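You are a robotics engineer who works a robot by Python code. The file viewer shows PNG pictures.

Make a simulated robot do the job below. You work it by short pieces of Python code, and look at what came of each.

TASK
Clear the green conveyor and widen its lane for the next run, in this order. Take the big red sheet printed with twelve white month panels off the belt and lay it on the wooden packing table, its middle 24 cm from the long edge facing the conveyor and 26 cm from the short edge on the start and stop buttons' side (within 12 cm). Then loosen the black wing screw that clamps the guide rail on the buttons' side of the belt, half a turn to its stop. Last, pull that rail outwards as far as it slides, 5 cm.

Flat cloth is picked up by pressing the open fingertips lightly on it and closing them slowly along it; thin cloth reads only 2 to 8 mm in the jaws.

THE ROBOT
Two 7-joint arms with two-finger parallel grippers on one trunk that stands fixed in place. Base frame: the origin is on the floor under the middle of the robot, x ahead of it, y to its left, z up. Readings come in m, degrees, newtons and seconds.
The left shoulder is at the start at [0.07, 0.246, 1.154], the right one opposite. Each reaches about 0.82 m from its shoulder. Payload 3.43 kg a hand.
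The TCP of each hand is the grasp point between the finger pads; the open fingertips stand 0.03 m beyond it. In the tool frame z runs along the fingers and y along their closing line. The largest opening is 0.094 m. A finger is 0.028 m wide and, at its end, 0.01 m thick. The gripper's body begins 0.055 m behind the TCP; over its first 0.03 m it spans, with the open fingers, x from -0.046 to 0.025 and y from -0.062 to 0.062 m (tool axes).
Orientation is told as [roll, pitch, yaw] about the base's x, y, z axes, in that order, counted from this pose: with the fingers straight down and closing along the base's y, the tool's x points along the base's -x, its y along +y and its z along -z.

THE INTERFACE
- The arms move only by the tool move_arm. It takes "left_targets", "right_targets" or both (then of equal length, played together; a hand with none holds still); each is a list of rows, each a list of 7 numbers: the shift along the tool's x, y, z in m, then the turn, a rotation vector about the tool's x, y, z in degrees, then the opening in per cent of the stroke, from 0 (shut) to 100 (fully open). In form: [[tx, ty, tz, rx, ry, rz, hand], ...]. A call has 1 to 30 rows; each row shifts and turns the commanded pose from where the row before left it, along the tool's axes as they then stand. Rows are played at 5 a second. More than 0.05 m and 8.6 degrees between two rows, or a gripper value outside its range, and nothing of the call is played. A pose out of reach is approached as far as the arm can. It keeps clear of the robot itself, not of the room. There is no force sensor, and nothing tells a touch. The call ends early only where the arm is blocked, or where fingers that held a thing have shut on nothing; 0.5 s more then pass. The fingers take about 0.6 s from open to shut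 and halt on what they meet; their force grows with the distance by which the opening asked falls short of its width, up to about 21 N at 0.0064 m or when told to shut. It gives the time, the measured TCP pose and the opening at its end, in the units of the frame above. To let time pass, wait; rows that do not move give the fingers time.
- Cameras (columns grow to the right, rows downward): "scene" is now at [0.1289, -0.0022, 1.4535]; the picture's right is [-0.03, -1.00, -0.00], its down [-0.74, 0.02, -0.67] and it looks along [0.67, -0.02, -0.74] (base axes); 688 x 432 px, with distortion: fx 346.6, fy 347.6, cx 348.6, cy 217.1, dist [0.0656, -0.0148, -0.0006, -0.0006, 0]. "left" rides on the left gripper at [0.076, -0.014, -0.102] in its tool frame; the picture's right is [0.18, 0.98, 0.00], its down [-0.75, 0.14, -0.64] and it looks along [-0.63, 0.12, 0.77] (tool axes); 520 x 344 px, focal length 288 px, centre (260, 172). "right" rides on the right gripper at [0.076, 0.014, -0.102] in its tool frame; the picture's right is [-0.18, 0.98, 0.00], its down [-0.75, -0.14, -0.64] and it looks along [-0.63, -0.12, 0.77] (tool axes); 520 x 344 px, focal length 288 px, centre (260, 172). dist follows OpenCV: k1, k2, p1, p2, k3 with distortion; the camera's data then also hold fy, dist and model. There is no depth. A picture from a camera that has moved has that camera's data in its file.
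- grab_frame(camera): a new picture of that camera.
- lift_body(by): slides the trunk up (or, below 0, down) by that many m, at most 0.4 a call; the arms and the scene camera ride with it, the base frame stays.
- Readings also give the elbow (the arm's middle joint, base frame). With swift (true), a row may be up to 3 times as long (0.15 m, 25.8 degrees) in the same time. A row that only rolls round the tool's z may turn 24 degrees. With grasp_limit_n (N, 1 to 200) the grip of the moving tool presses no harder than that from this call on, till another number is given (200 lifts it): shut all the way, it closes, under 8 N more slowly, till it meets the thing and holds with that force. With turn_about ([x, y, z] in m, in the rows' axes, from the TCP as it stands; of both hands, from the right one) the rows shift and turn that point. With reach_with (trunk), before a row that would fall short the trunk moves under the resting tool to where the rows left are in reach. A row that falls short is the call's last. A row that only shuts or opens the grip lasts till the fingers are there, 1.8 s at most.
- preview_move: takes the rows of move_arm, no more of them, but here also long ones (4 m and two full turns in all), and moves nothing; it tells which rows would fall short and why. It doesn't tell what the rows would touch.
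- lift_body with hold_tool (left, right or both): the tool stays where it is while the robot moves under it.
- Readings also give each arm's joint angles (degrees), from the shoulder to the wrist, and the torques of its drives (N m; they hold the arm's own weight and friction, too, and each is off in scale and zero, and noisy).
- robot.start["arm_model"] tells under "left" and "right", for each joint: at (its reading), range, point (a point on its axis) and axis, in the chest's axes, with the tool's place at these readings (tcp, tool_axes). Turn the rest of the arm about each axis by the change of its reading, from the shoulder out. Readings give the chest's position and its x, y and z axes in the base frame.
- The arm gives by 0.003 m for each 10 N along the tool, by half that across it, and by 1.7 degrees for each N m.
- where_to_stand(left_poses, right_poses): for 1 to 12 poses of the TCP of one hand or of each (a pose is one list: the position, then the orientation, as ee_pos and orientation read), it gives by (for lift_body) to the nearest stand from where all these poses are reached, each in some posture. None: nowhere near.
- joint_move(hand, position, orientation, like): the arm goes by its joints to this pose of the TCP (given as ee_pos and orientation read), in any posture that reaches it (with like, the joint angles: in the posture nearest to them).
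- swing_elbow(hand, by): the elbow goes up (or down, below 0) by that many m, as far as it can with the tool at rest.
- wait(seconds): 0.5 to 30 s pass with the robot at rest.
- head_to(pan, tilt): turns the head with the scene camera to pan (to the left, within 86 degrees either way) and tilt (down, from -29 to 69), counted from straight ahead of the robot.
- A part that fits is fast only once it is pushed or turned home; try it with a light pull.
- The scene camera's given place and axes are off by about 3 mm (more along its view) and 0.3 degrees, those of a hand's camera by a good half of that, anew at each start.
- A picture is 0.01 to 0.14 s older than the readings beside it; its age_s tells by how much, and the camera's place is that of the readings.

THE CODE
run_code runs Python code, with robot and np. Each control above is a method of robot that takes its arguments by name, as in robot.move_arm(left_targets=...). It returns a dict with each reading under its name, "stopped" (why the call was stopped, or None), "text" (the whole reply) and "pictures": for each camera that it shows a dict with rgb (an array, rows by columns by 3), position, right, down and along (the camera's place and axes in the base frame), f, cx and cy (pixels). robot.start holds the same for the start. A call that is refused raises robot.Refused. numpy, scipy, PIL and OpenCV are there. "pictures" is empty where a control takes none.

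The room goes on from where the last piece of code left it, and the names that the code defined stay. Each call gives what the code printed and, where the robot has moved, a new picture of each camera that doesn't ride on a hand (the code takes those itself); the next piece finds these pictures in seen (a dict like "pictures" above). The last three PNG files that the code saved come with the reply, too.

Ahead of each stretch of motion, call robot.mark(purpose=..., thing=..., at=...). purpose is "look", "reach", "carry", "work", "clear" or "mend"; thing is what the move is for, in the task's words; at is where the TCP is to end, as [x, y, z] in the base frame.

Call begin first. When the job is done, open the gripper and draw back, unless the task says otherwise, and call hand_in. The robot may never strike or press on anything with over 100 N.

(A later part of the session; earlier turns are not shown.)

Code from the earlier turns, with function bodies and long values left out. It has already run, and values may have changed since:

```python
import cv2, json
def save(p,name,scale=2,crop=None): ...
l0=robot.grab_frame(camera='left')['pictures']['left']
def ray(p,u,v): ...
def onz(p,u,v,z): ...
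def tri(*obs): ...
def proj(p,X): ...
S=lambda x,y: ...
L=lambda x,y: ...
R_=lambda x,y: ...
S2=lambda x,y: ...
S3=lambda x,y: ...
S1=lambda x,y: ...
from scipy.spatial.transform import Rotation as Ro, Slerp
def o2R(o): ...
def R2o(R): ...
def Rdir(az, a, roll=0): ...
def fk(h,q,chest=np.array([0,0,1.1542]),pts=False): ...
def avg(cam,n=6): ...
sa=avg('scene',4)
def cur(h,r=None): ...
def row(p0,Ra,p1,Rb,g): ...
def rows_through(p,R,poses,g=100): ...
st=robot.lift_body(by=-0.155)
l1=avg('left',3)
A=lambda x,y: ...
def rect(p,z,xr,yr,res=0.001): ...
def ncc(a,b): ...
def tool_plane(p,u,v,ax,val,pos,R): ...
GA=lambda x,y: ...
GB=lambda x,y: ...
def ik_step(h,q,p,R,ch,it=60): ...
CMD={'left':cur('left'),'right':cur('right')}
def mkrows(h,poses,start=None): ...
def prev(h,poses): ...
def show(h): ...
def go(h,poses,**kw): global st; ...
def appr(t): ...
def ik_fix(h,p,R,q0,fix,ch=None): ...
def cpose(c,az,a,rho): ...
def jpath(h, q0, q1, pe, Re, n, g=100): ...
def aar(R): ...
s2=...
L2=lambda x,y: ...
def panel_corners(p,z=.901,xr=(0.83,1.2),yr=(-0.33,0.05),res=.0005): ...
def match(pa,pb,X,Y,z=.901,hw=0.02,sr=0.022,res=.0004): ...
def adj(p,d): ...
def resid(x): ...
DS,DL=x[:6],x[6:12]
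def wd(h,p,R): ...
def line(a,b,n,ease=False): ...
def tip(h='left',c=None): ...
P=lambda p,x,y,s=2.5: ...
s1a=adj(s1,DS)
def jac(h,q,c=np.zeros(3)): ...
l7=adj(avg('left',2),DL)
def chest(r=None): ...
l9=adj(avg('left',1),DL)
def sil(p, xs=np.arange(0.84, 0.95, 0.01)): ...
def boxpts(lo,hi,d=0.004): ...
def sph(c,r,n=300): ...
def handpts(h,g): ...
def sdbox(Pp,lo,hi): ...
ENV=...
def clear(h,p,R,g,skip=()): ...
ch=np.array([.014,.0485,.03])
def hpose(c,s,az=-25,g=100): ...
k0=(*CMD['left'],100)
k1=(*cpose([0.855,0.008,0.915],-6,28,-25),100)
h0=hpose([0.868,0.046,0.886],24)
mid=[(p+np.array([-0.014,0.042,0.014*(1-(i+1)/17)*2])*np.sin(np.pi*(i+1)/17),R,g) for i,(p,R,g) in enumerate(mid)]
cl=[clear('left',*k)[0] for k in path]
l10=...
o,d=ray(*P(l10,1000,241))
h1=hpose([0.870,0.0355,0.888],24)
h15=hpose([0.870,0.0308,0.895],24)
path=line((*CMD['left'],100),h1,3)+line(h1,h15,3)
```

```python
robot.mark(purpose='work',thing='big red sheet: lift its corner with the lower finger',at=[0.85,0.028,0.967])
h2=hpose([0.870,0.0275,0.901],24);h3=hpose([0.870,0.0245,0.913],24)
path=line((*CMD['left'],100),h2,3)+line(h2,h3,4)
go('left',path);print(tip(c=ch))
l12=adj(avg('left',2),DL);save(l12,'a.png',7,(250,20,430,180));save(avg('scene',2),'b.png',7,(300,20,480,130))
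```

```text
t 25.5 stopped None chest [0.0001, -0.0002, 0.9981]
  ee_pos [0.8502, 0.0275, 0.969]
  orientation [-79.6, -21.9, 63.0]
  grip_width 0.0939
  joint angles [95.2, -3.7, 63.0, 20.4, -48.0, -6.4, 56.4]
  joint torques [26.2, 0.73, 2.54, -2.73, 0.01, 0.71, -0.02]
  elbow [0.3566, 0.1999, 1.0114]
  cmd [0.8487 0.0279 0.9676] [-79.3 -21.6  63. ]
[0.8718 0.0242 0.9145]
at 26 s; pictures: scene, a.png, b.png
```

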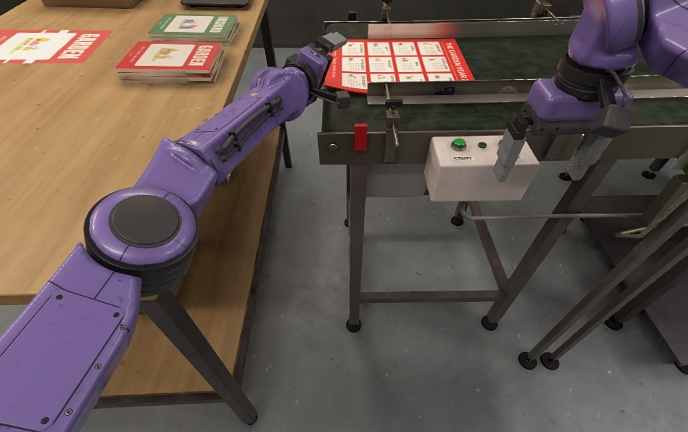

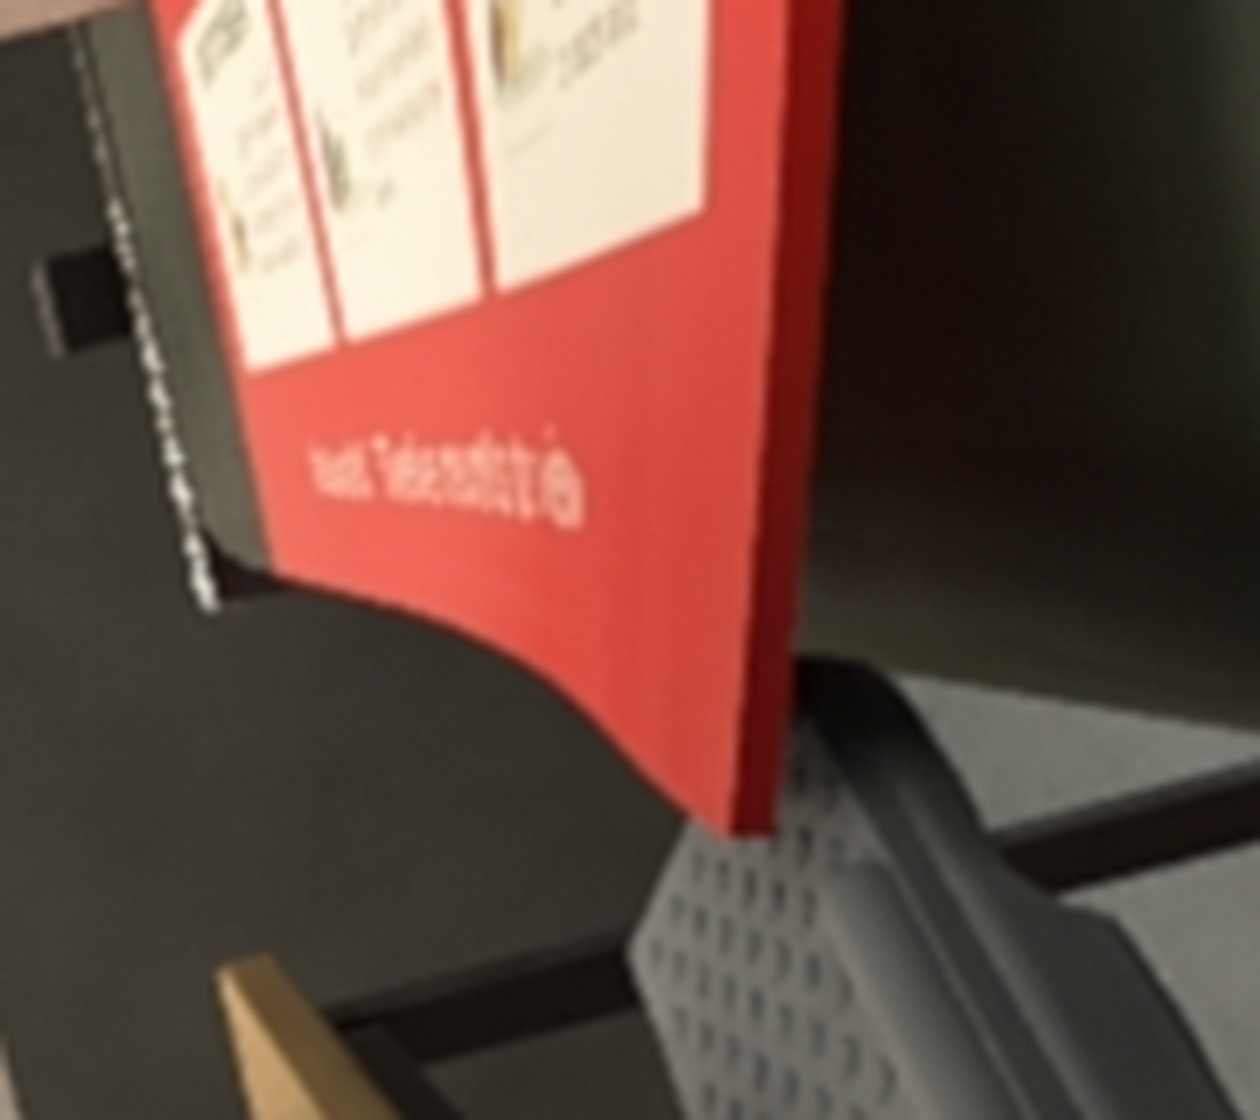

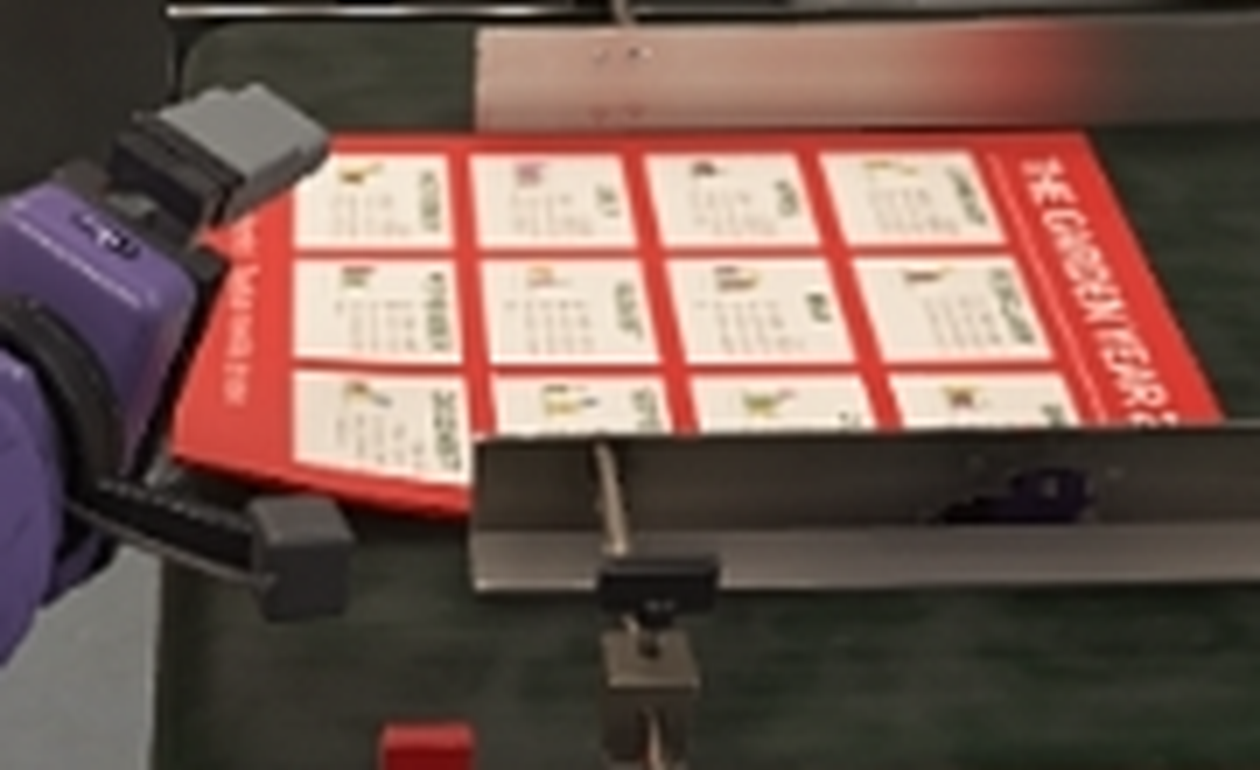

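```python
ENV.pop('sheet',None)
def gpose(c,s,az,g=0,a=0):
    R=Ro.from_euler('x',s,degrees=True).as_matrix()@Rdir(az,a,90);return (np.array(c)-R@[0,.0015+.047*g/100,.03],R,g)
for az in (-20,-24,-28,-32):
  for s in (10,18,26):
    for y in (0.008,0.016):
        for z in np.arange(0.915,0.97,0.003):
            x=0.89
            while wd('left',*gpose([x,y,z],s,az)[:2])>0.625:x-=0.0005
            c=clear('left',*gpose([x,y,z],s,az))
            if c[0][0]>2:print(az,s,y,round(z,3),round(x,4),c);break
```

```text
-20 10 0.008 0.948 0.878 [(4.6, 'body', 'belt'), (6.8, 'cam', 'refl'), (21.7, 'ring', 'frame')]
-20 10 0.016 0.942 0.88 [(2.6, 'body', 'belt'), (3.1, 'cam', 'refl'), (19.6, 'ring', 'frame')]
-20 18 0.008 0.948 0.878 [(2.1, 'cam', 'refl'), (8.8, 'body', 'belt'), (28.6, 'ring', 'frame')]
-20 18 0.016 0.945 0.88 [(2.2, 'cam', 'refl'), (10.4, 'body', 'belt'), (28.6, 'ring', 'frame')]
-20 26 0.008 0.954 0.877 [(3.2, 'cam', 'refl'), (19.4, 'body', 'belt'), (38.7, 'fp', 'belt')]
-20 26 0.016 0.951 0.8795 [(3.1, 'cam', 'refl'), (21.0, 'body', 'belt'), (35.7, 'fp', 'belt')]
-24 10 0.008 0.942 0.876 [(2.4, 'body', 'belt'), (7.0, 'cam', 'refl'), (23.0, 'ring', 'frame')]
-24 10 0.016 0.936 0.8775 [(3.2, 'body', 'belt'), (7.4, 'cam', 'refl'), (21.3, 'fp', 'belt')]
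-24 18 0.008 0.939 0.8755 [(2.5, 'cam', 'refl'), (5.9, 'body', 'belt'), (24.4, 'fp', 'belt')]
-24 18 0.016 0.939 0.8775 [(4.7, 'cam', 'refl'), (11.5, 'body', 'belt'), (24.5, 'fp', 'belt')]
-24 26 0.008 0.945 0.875 [(3.5, 'cam', 'refl'), (16.9, 'body', 'belt'), (29.9, 'fp', 'belt')]
-24 26 0.016 0.942 0.877 [(2.6, 'cam', 'refl'), (20.1, 'body', 'belt'), (26.9, 'fp', 'belt')]
-28 10 0.008 0.936 0.872 [(2.4, 'body', 'belt'), (9.1, 'cam', 'refl'), (21.6, 'fp', 'belt')]
-28 10 0.016 0.918 0.8725 [(2.9, 'cam', 'frame'), (3.0, 'body', 'belt'), (3.9, 'fp', 'belt')]
-28 18 0.008 0.93 0.872 [(2.7, 'cam', 'refl'), (5.6, 'body', 'belt'), (16.0, 'fp', 'belt')]
-28 18 0.016 0.918 0.873 [(2.6, 'cam', 'frame'), (4.2, 'fp', 'belt'), (8.6, 'body', 'belt')]
-28 26 0.008 0.936 0.8715 [(3.5, 'cam', 'refl'), (16.0, 'body', 'belt'), (21.1, 'fp', 'belt')]
-28 26 0.016 0.918 0.8725 [(2.7, 'cam', 'frame'), (3.1, 'fp', 'belt'), (13.9, 'body', 'belt')]
-32 10 0.008 0.924 0.8665 [(2.3, 'body', 'belt'), (10.0, 'fp', 'belt'), (10.8, 'cam', 'frame')]
-32 10 0.016 0.918 0.8675 [(4.5, 'fp', 'belt'), (4.8, 'cam', 'frame'), (9.0, 'body', 'belt')]
-32 18 0.008 0.918 0.8665 [(4.3, 'fp', 'belt'), (6.1, 'cam', 'frame'), (7.0, 'body', 'belt')]
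-32 18 0.016 0.918 0.868 [(4.3, 'fp', 'belt'), (6.1, 'cam', 'frame'), (14.6, 'body', 'belt')]
-32 26 0.008 0.918 0.866 [(3.3, 'fp', 'belt'), (7.4, 'cam', 'refl'), (12.6, 'body', 'belt')]
-32 26 0.016 0.918 0.8675 [(3.3, 'fp', 'belt'), (7.6, 'cam', 'frame'), (15.0, 'fm', 'belt')]
at 26 s; pictures: none, as the robot has not moved
```

```python
p,R=CMD['left'];c0=p+R@[0,.0485,.03];print(c0)
c1=np.array([0.875,0.012,0.929]);path=[];n=14
for i in range(1,n+1):
    t=min(1,i/7);g=100*min(1,(n-i)/(n-3))
    c=c0+(c1-c0)*t;k=gpose(c,24-10*t,-25-2*t,g)
    while wd('left',*k[:2])>0.625:c[0]-=0.0003;k=gpose(c,24-10*t,-25-2*t,g)
    print(c.round(4),round(g),clear('left',*k));path.append((k[0],k[1],max(0,g-(5 if g<100 else 0))))
path+=[path[-1]]*2
robot.mark(purpose='reach',thing='big red sheet: pinch its corner',at=[float(v) for v in path[-1][0]])
if prev('left',path):
    go('left',path);print(tip(c=[0,0,.03]))
    l13=adj(avg('left',2),DL);save(l13,'a.png',5,(130,20,390,220));save(avg('scene',2),'b.png',7,(300,20,480,130))
```

```text
[0.8759 0.0361 0.9182]
[0.8758 0.0326 0.9197] 100 [(7.1, 'fp', 'belt'), (24.9, 'cam', 'refl'), (34.6, 'body', 'belt')]
[0.8757 0.0292 0.9213] 100 [(7.7, 'fp', 'belt'), (26.7, 'cam', 'refl'), (34.3, 'body', 'belt')]
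[0.8752 0.0258 0.9228] 100 [(8.8, 'fp', 'belt'), (28.8, 'cam', 'refl'), (34.3, 'body', 'belt')]
[0.8748 0.0223 0.9244] 91 [(10.4, 'fp', 'belt'), (27.4, 'cam', 'refl'), (31.2, 'body', 'belt')]
[0.8744 0.0189 0.9259] 82 [(12.2, 'fp', 'belt'), (25.8, 'cam', 'refl'), (27.9, 'body', 'belt')]
[0.8739 0.0154 0.9275] 73 [(13.3, 'fp', 'belt'), (24.0, 'cam', 'refl'), (24.5, 'body', 'belt')]
[0.8735 0.012  0.929 ] 64 [(14.6, 'fp', 'belt'), (20.9, 'body', 'belt'), (22.1, 'cam', 'refl')]
[0.8735 0.012  0.929 ] 55 [(14.6, 'fp', 'belt'), (17.6, 'body', 'belt'), (19.0, 'cam', 'refl')]
[0.8738 0.012  0.929 ] 45 [(14.4, 'body', 'belt'), (14.6, 'fp', 'belt'), (15.6, 'cam', 'refl')]
[0.8738 0.012  0.929 ] 36 [(11.5, 'body', 'belt'), (12.8, 'cam', 'refl'), (14.6, 'fp', 'belt')]
[0.8738 0.012  0.929 ] 27 [(8.9, 'body', 'belt'), (11.0, 'cam', 'refl'), (14.6, 'fp', 'belt')]
[0.8738 0.012  0.929 ] 18 [(6.7, 'body', 'belt'), (8.3, 'cam', 'refl'), (14.6, 'fp', 'belt')]
[0.8738 0.012  0.929 ] 9 [(4.9, 'body', 'belt'), (5.2, 'cam', 'refl'), (14.6, 'fp', 'belt')]
[0.8738 0.012  0.929 ] 0 [(3.7, 'body', 'belt'), (4.0, 'cam', 'refl'), (14.6, 'fp', 'belt')]
16 rows max 0.0043 1.46
every row is in reach
t 28.9 stopped None chest [-0.0001, -0.0002, 0.9981]
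  ee_pos [0.8482, 0.0244, 0.9348]
  orientation [-83.4, -12.6, 62.3]
  grip_width 0.003
  joint angles [84.4, -3.5, 98.8, 17.6, -43.5, -7.6, 23.8]
  joint torques [25.13, -0.68, 2.56, 0.89, 0.13, 0.29, 0.05]
  elbow [0.3562, 0.197, 0.9757]
  cmd [0.8471 0.0249 0.9338] [-83.5 -12.4  62.3]
[0.8749 0.0112 0.9314]
at 29 s; pictures: scene, a.png, b.png
```

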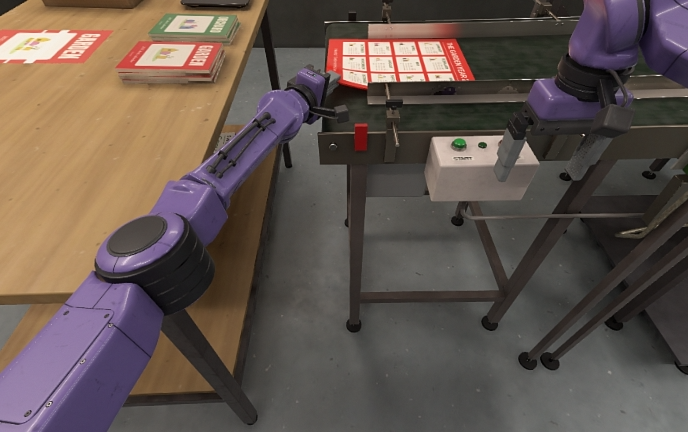

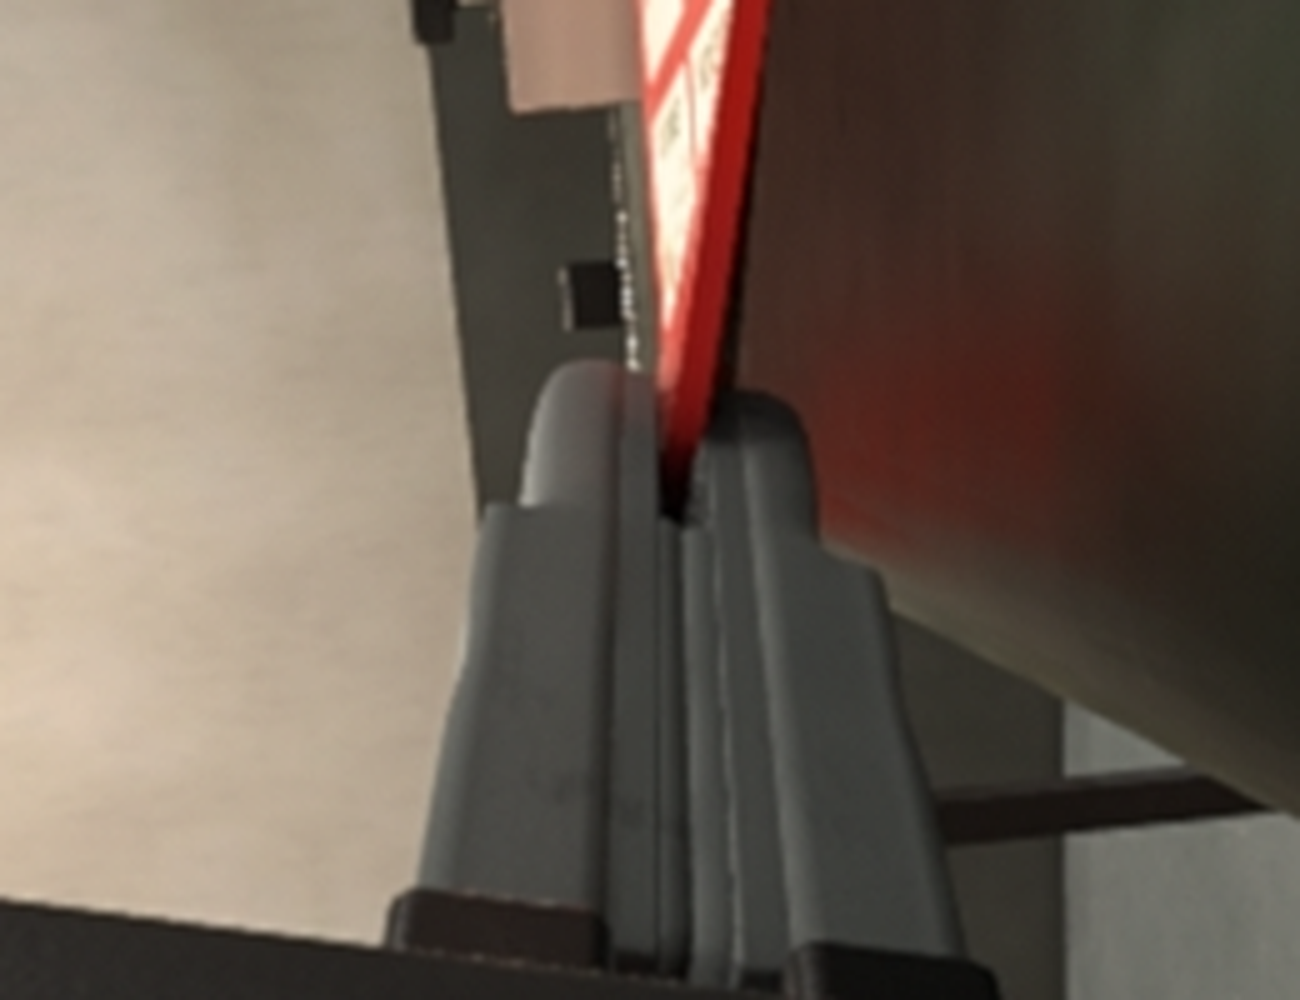

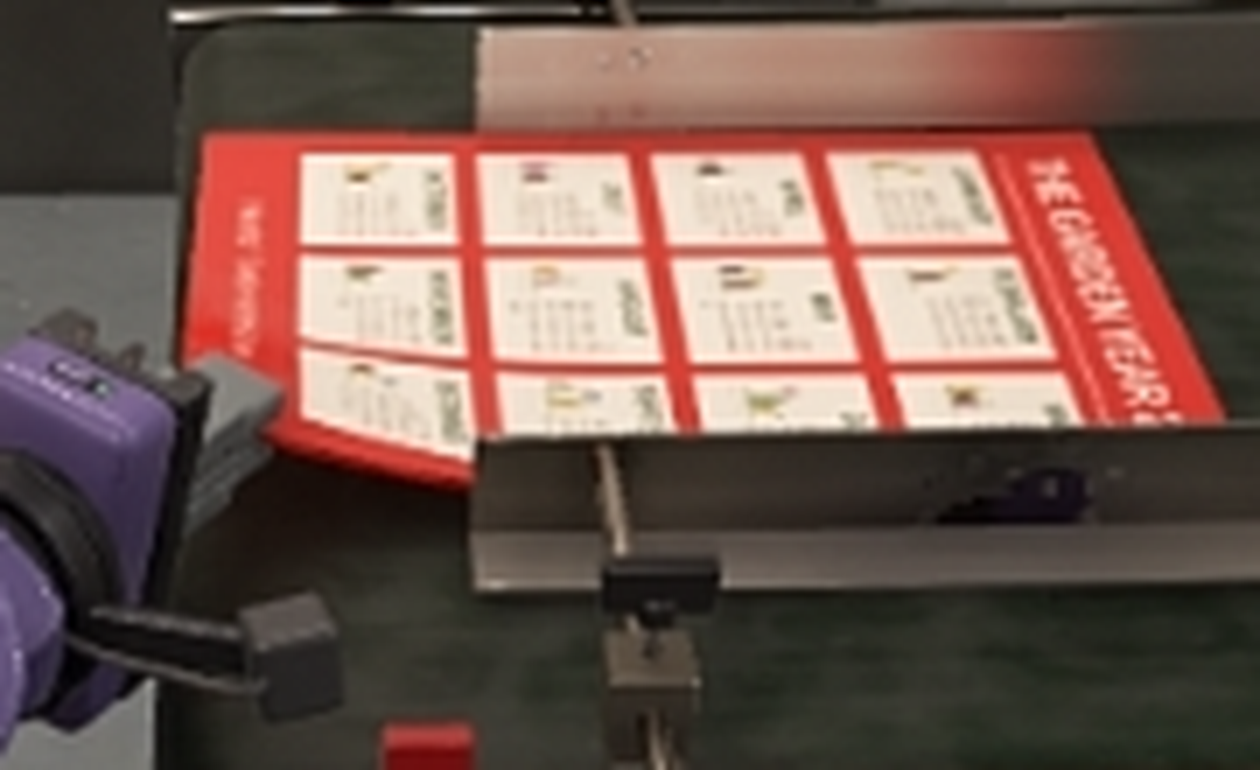

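```python
p,R=cur('left')
for xy in ((607,900),(657,900),(690,900),(733,900),(785,900),(622,450),(658,450),(712,450),(745,450),(815,450),(530,450)):
    print(xy,tool_plane(l13,130+xy[0]/5-.5,20+xy[1]/5-.5,0,0.014,p,R))
im=dict(l13);im['rgb']=np.clip(l13['rgb'].astype(float)**0.6*255**0.4,0,255).astype(np.uint8);save(im,'a.png',9,(215,75,315,225))
s6=adj(avg('scene',2),DS);s2a=adj(s2,DS);saa=adj(sa,DS)
save(s2,'b.png',6,(60,0,280,130))
print('tc',tri((saa,*S1(565,1017)[1:]),(s1a,150,290),(adj(l0,DL),*L(805,12)[1:]),(adj(l1,DL),945/2-.5,90/2-.5)))
for xr,yr in (((0.42,0.6),(0.28,0.45)),((0.6,0.85),(0.35,0.6))):
    def hp(im):
        g=im[...,1].astype(np.float32);g=g-cv2.GaussianBlur(g,(0,0),12);return np.dstack([g]*3)
    zs=np.arange(0.86,0.91,0.001);c=[ncc(hp(rect(saa,z,xr,yr)),hp(rect(s1a,z,xr,yr))) for z in zs];print(xr,zs[np.argmax(c)],max(c))
```

```text
(607, 900) [ 0.014  -0.0039 -0.0416]
(657, 900) [ 0.014  -0.001  -0.0411]
(690, 900) [ 0.014   0.001  -0.0407]
(733, 900) [ 0.014   0.0036 -0.0403]
(785, 900) [ 0.014   0.0068 -0.0397]
(622, 450) [ 0.014  -0.0041  0.0127]
(658, 450) [ 0.014  -0.0009  0.0139]
(712, 450) [0.014  0.004  0.0156]
(745, 450) [0.014  0.0071 0.0167]
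(815, 450) [0.014  0.0137 0.019 ]
(530, 450) [ 0.014  -0.0119  0.01  ]
tc (array([0.3822, 0.2626, 0.8757]), [0.0028, 0.0019, 0.0012, 0.0034])
(0.42, 0.6) 0.883 0.9226774949505492
(0.6, 0.85) 0.879 0.09659223532813564
at 29 s; pictures: a.png, b.png
```

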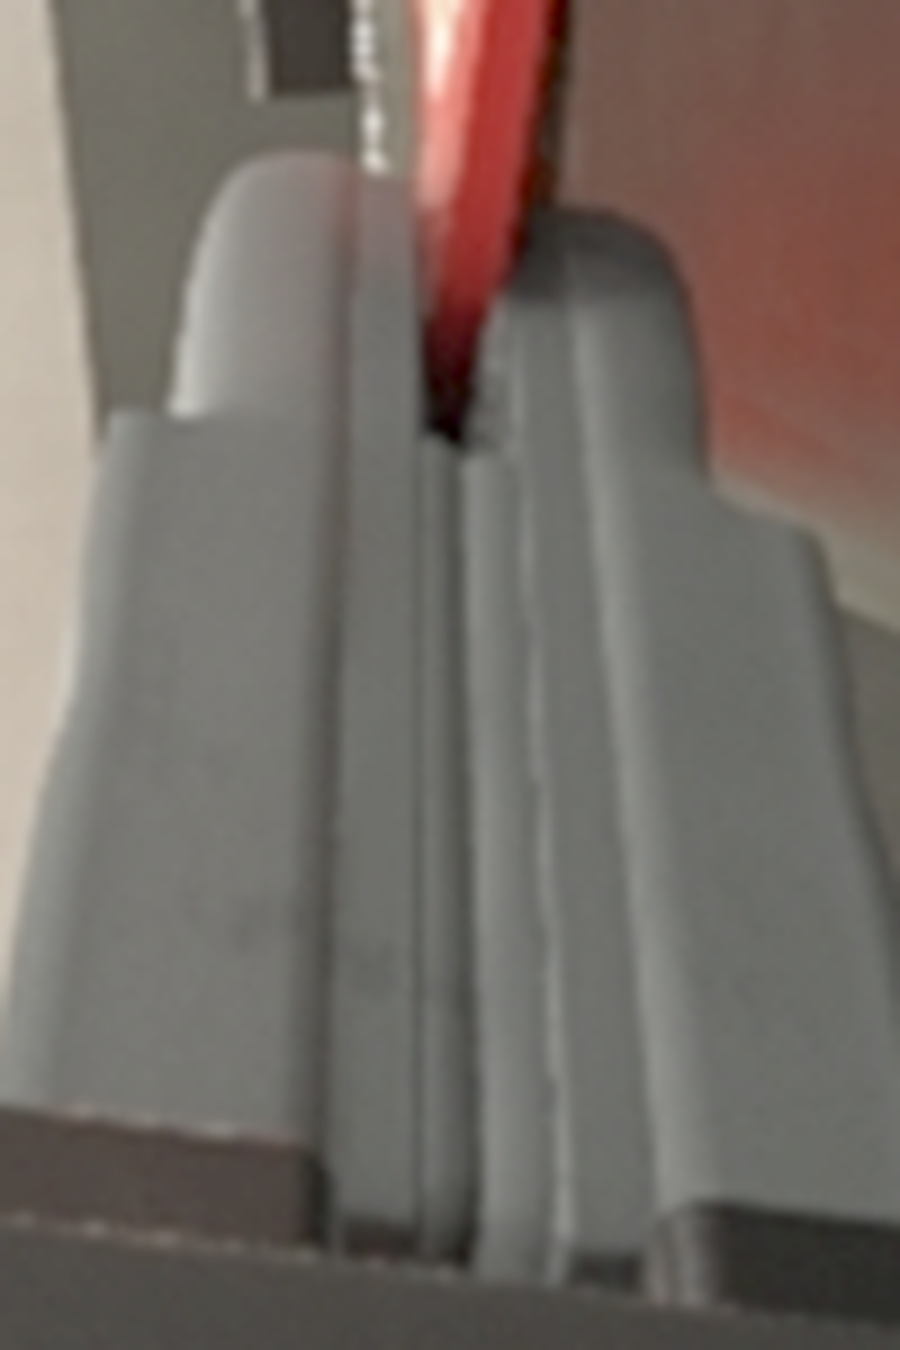

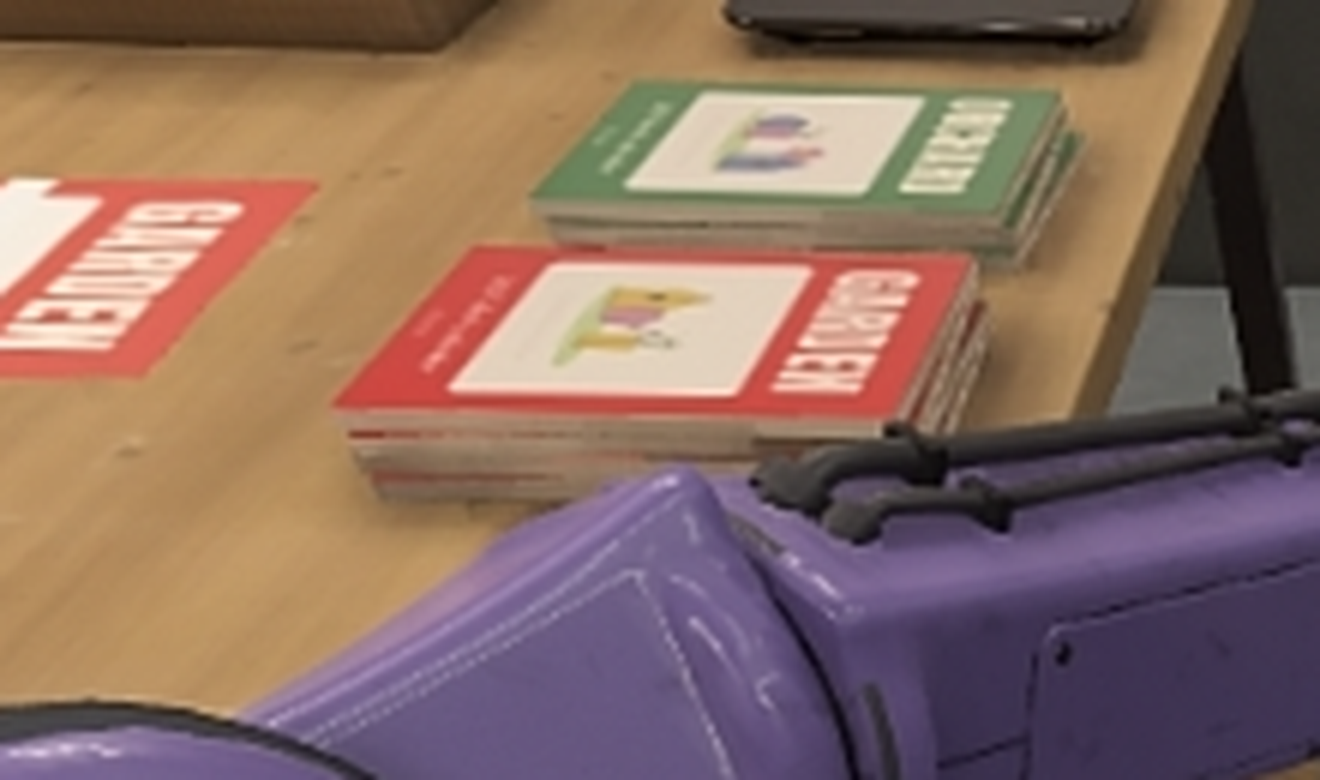

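```python
pG,RG=CMD['left'];tG=pG+RG@[0,0,.03]
dg=np.array([np.cos(np.radians(-50)),np.sin(np.radians(-50)),0]);axp=np.cross([0,0,1],dg)
def cpz(t,pitch,yaw=0,g=0):
    R=Ro.from_euler('z',yaw,degrees=True).as_matrix()@Ro.from_rotvec(axp*np.radians(pitch)).as_matrix()@Rdir(-27,0,90)
    return (np.array(t)-R@[0,0,.03],R,g)
robot.mark(purpose='carry',thing='big red sheet to the wooden packing table',at=[0.49,0.665,0.915])
go('left',line((pG,RG,0),(pG+[0,0.022,0.012],RG,0),3));print(tip(c=[0,0,.03]))
l14=adj(avg('left',2),DL);save(l14,'a.png',5,(130,20,390,220));save(avg('scene',2),'b.png',7,(300,20,480,130))
```

```text
t 30.6 stopped None chest [0.0002, -0.0002, 0.9981]
  ee_pos [0.8486, 0.0466, 0.9459]
  orientation [-83.4, -12.7, 62.3]
  grip_width 0.003
  joint angles [88.4, 4.5, 84.9, 28.6, -42.2, -3.8, 35.0]
  joint torques [26.68, 0.89, 3.52, -0.81, 0.06, 0.63, 0.09]
  elbow [0.3612, 0.2396, 0.9899]
  cmd [0.8471 0.0469 0.9458] [-83.5 -12.4  62.3]
[0.8753 0.0334 0.9425]
at 31 s; pictures: scene, a.png, b.png
```

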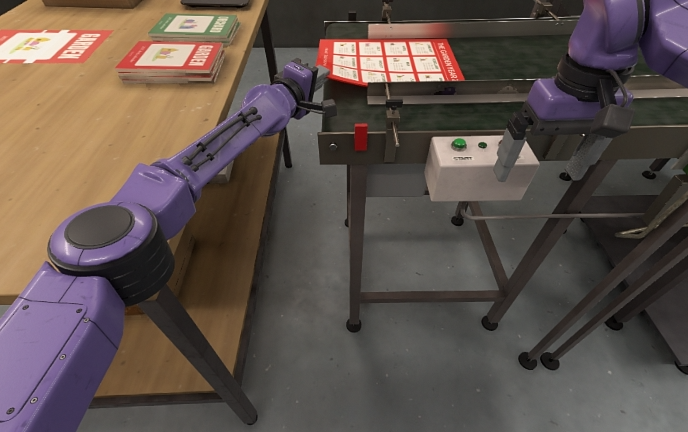

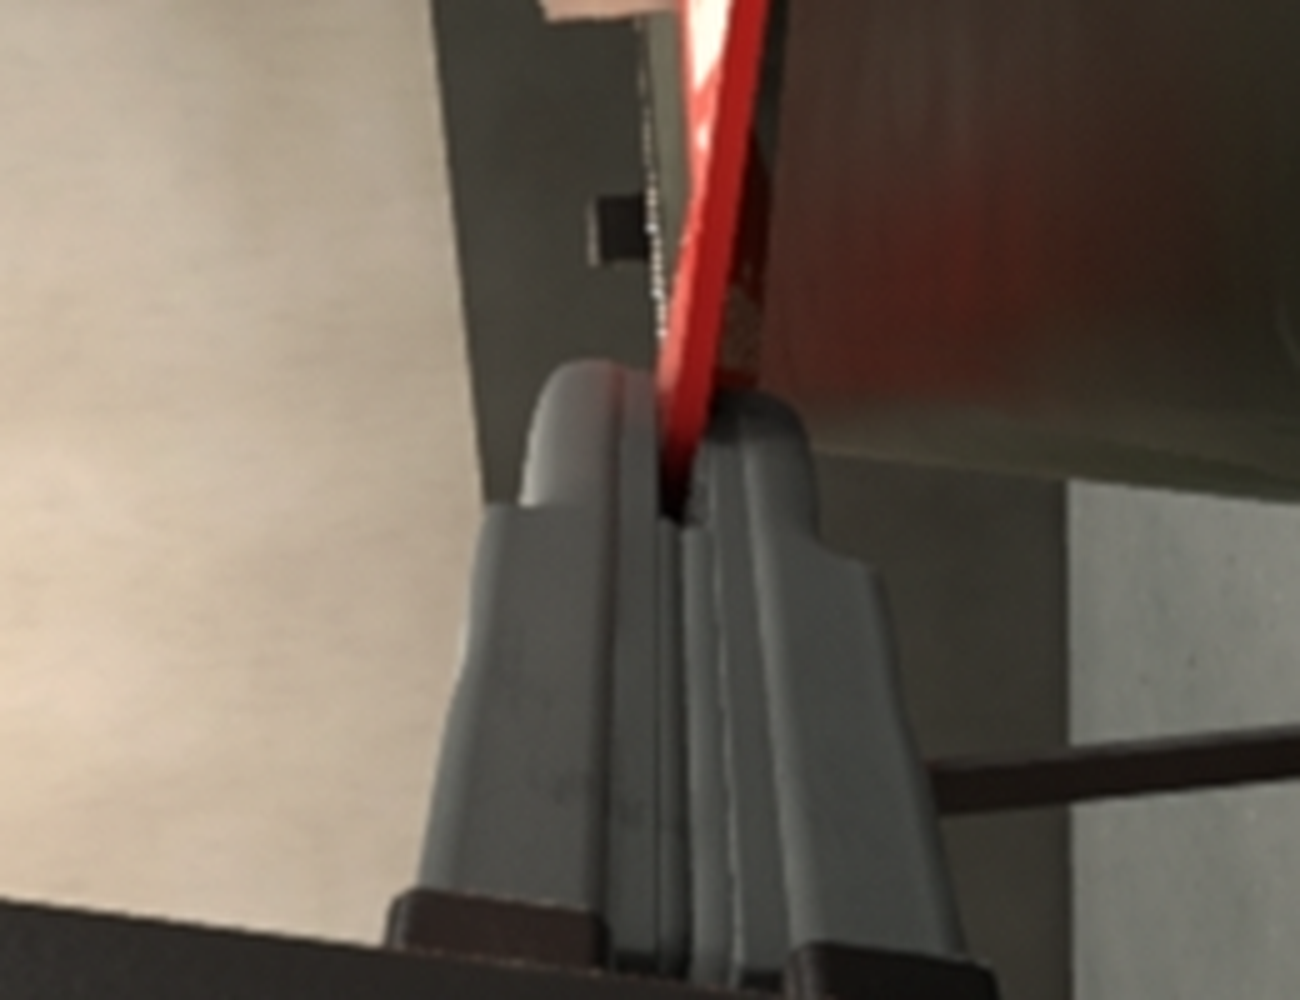

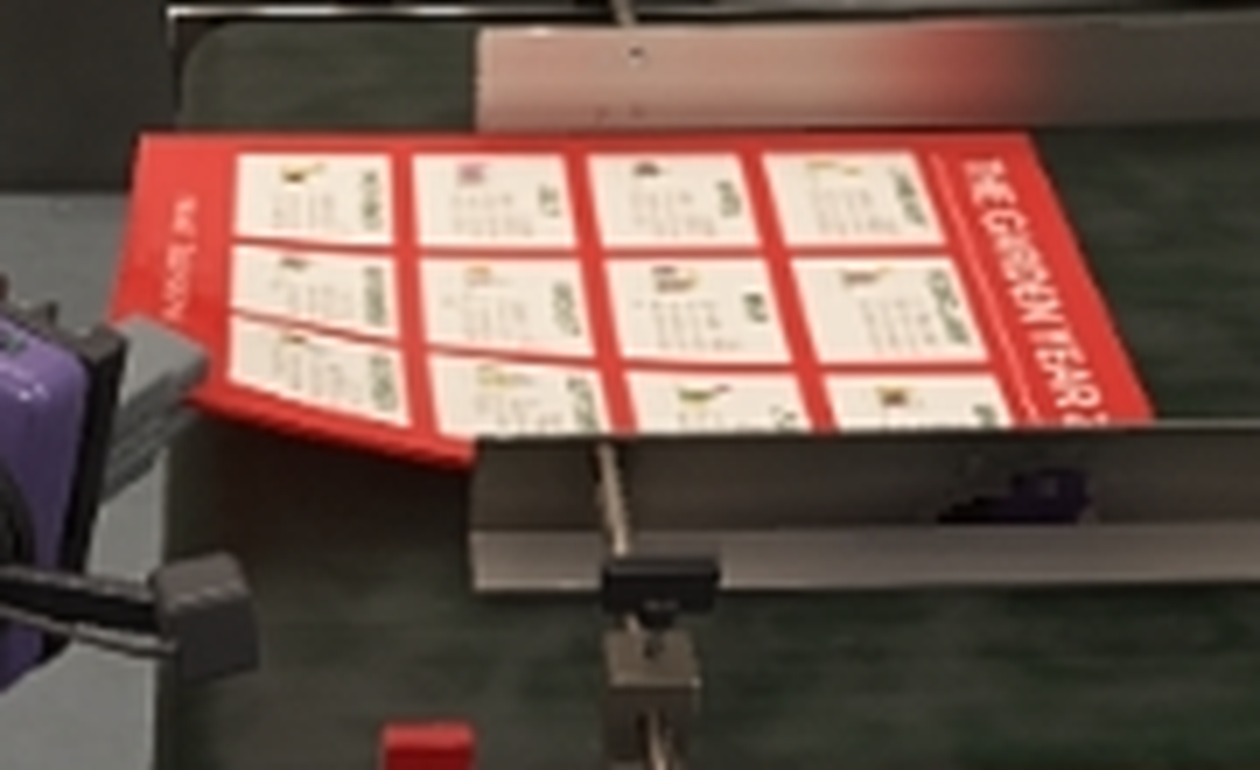

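```python
k=cpz([0.875,0.14,1.02],20);print(wd('left',*k[:2]))
path=line((*CMD['left'],0),k,9);print([round(wd('left',*q[:2]),3) for q in path],min(clear('left',*q)[0] for q in path))
if prev('left',path):
    go('left',path);save(avg('scene',1),'b.png',4,(200,0,500,170))
    if not st['stopped'] and st['left_grip_width']>0.002:
        save(avg('left',1),'a.png',5,(130,20,390,220))
```

```text
0.6239290024543119
[np.float64(0.618), np.float64(0.616), np.float64(0.616), np.float64(0.616), np.float64(0.616), np.float64(0.617), np.float64(0.619), np.float64(0.621), np.float64(0.624)] (37.6, 'cam', 'frame')
9 rows max 0.015 1.43
every row is in reach
t 33.3 stopped None chest [0.0004, -0.0002, 0.9981]
  ee_pos [0.8512, 0.1527, 1.0316]
  orientation [-71.4, -8.0, 61.7]
  grip_width 0.003
  joint angles [102.2, 8.7, 69.7, 19.9, -27.8, -32.6, 55.4]
  joint torques [26.34, -0.04, 3.23, -2.65, 0.41, 0.48, 0.15]
  elbow [0.3566, 0.2623, 1.054]
  cmd [0.8493 0.1523 1.0294] [-71.5  -7.7  61.7]
at 35 s; pictures: scene, b.png, a.png
```

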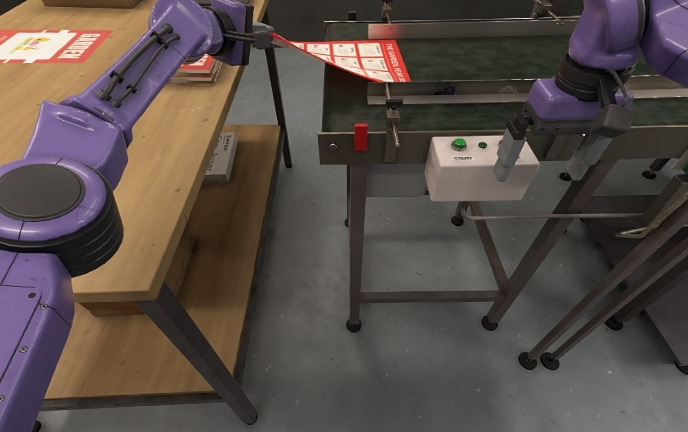

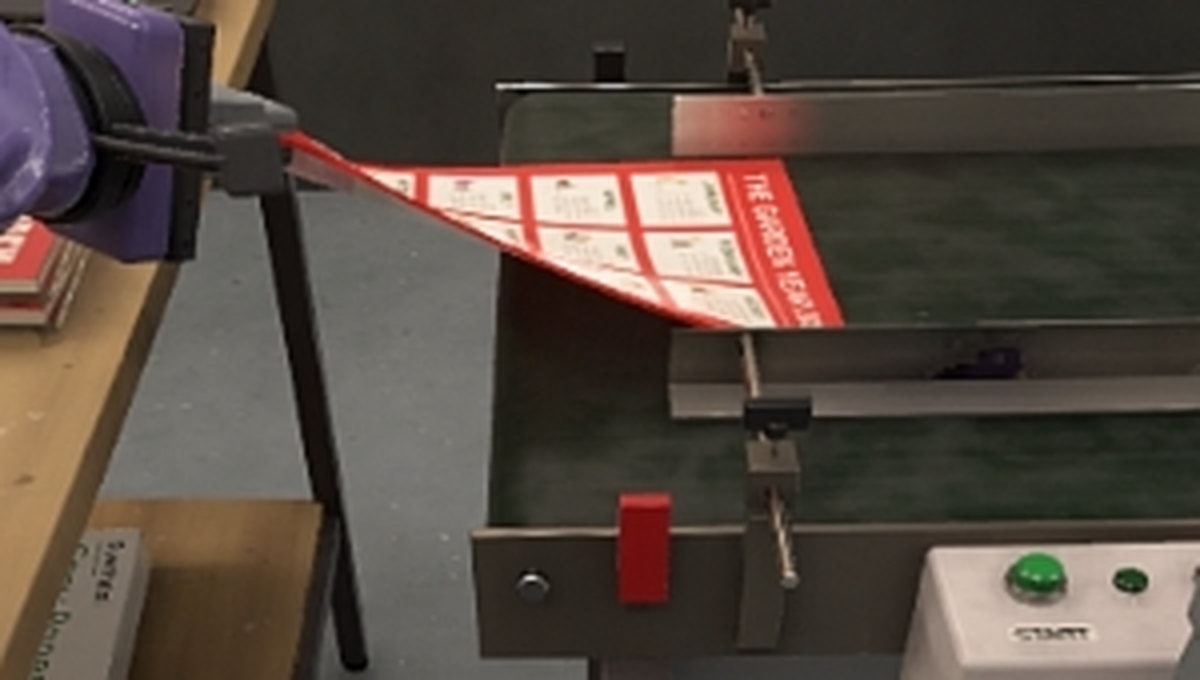

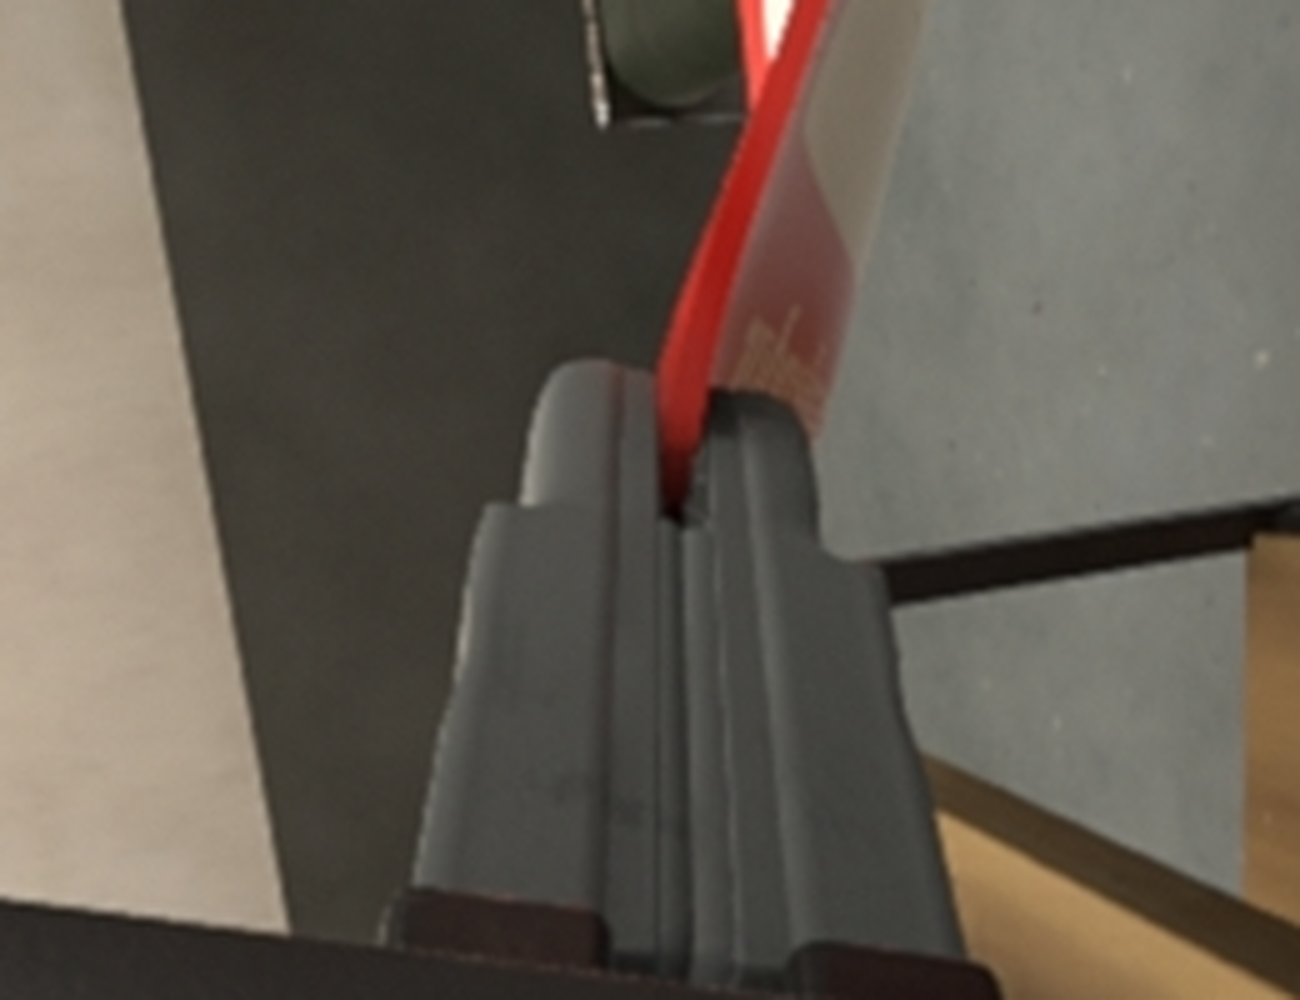

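```python
st=robot.lift_body(by=0.19);CMD['left']=(CMD['left'][0]+[0,0,.19],CMD['left'][1]);show('left')
save(avg('scene',1),'b.png',4,(200,0,500,220));save(avg('left',1),'a.png',2.5)
```

```text
t 37.9 stopped None chest [0.0003, -0.0005, 1.1889]
  ee_pos [0.8515, 0.1543, 1.2189]
  orientation [-71.2, -7.8, 61.3]
  grip_width 0.003
  joint angles [101.2, 8.9, 75.0, 19.6, -33.1, -33.9, 56.4]
  joint torques [27.79, -0.05, 2.72, -1.97, 0.33, 0.67, 0.12]
  elbow [0.3563, 0.2616, 1.2362]
  cmd [0.8493 0.1523 1.2194] [-71.5  -7.7  61.7]
at 38 s; pictures: scene, b.png, a.png
```

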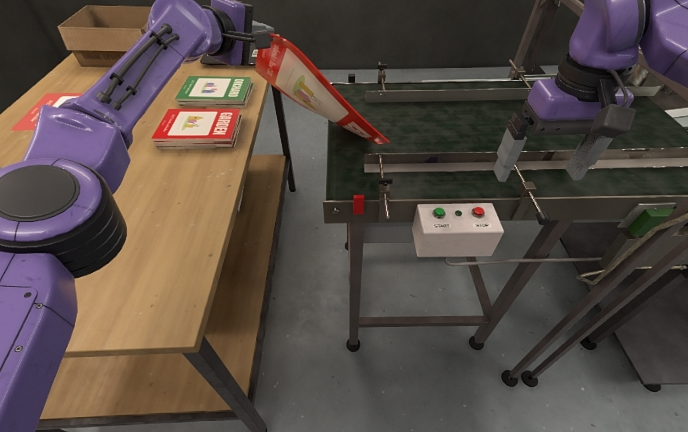

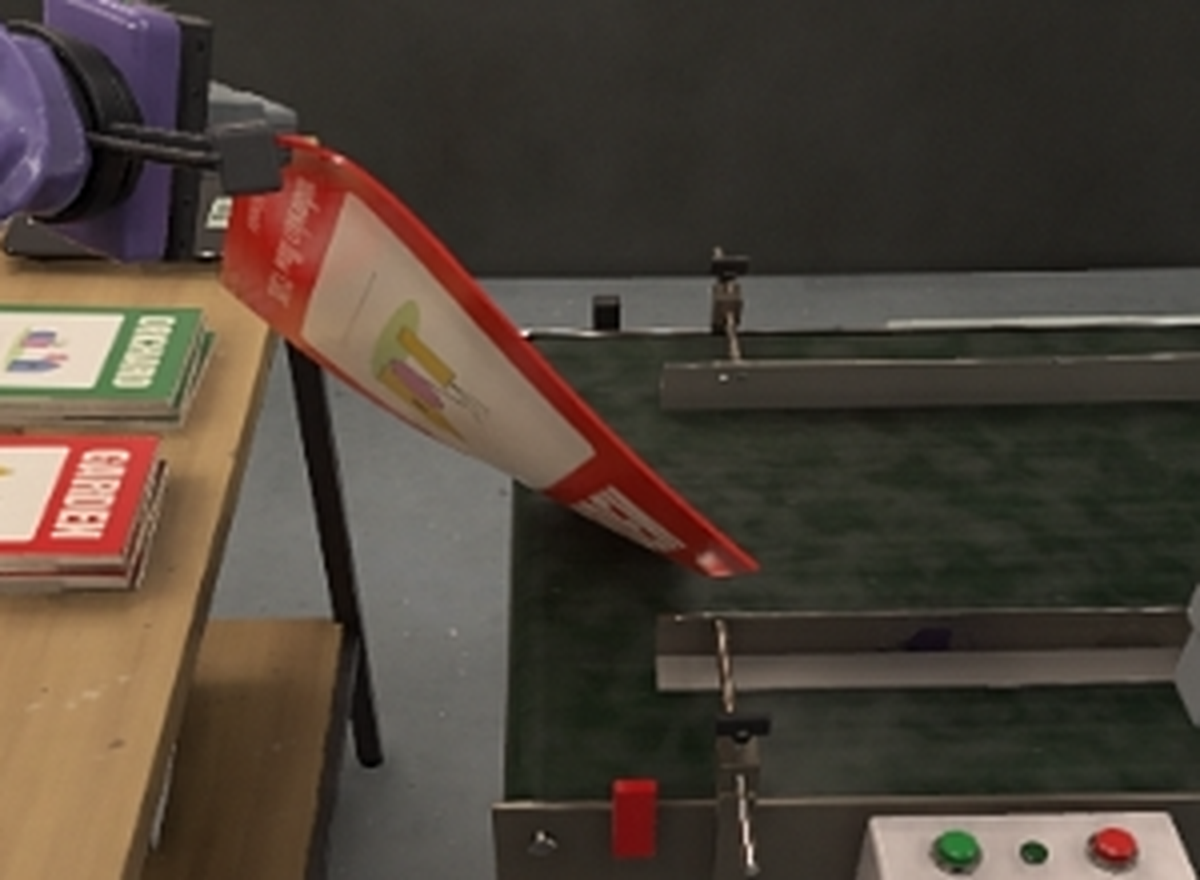

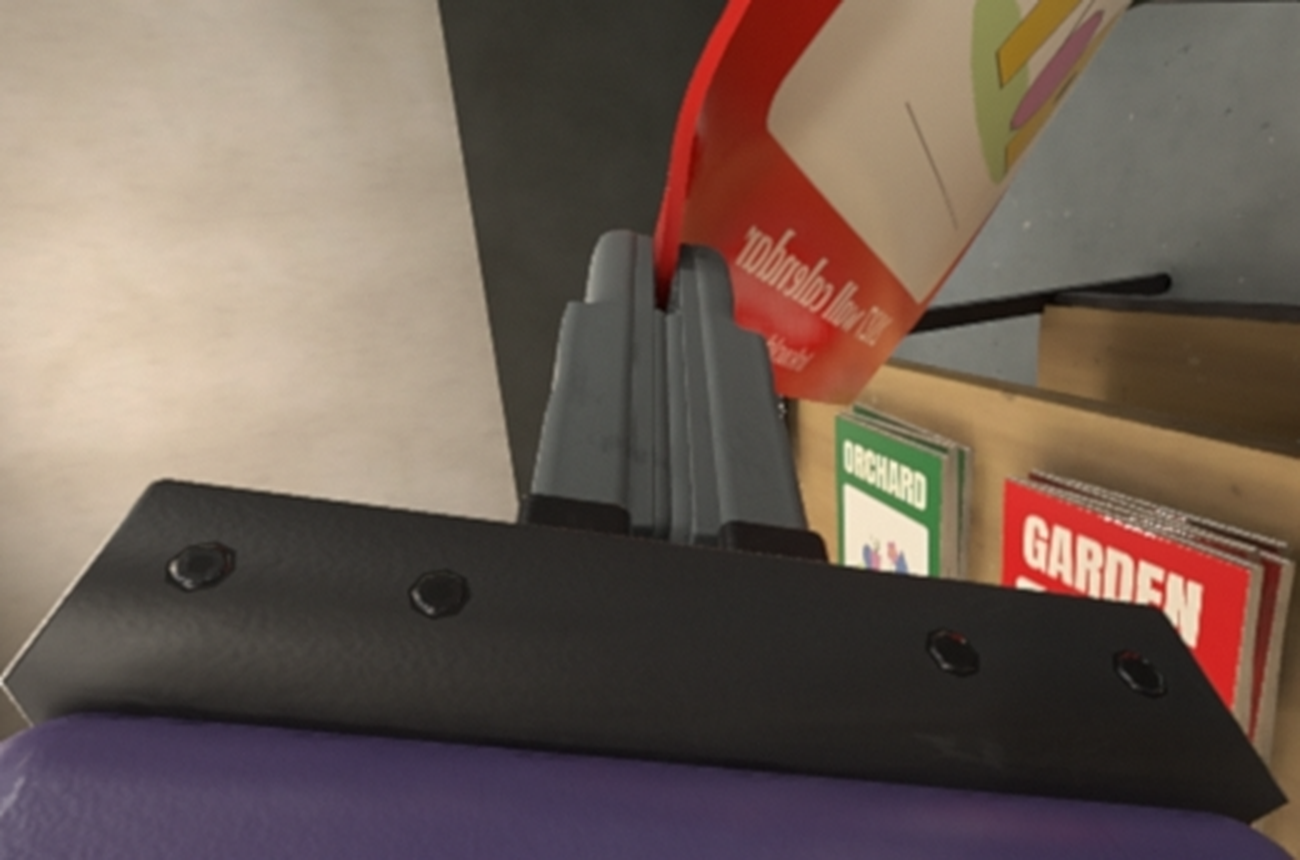

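```python
def bez(Pn,t):
    Pn=[np.array(p,float) for p in Pn]
    while len(Pn)>1:Pn=[a+(b-a)*t for a,b in zip(Pn,Pn[1:])]
    return Pn[0]
sm=lambda t:0.5-0.5*np.cos(np.pi*t)
ts=[0.25*t+0.75*sm(t) for t in np.linspace(0,1,19)[1:]]
path=[cpz(bez([[0.875,0.14,1.21],[0.84,0.15,1.37],[0.80,0.22,1.365],[0.755,0.355,1.345]],t),20+8*t) for t in ts]
print([round(float(wd('left',*q[:2])),3) for q in path])
lay=[cpz(bez([[0.755,0.355,1.345],[0.61,0.53,1.17],[0.51,0.655,0.90]],t),28+10*t) for t in np.linspace(0,1,9)[1:]]
if prev('left',path+lay):
    go('left',path)
    s7=adj(avg('scene',1),DS);l15=adj(avg('left',1),DL);save(s7,'b.png',4,(0,0,320,260));save(l15,'a.png',2.5)
```

```text
[0.623, 0.623, 0.622, 0.622, 0.621, 0.62, 0.619, 0.617, 0.614, 0.61, 0.606, 0.603, 0.6, 0.597, 0.596, 0.595, 0.595, 0.595]
26 rows max 0.0771 1.25
every row is in reach
t 42.4 stopped None chest [-0.0001, -0.0002, 1.189]
  ee_pos [0.733, 0.3684, 1.3597]
  orientation [-63.9, -10.7, 60.5]
  grip_width 0.003
  joint angles [126.3, 42.2, 67.7, 46.2, -30.7, -59.5, 66.5]
  joint torques [21.0, -4.03, 5.61, -1.92, 0.4, 0.71, 0.02]
  elbow [0.2642, 0.4216, 1.3176]
  cmd [0.7303 0.3661 1.358 ] [-63.9 -10.6  60.5]
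at 44 s; pictures: scene, b.png, a.png
```

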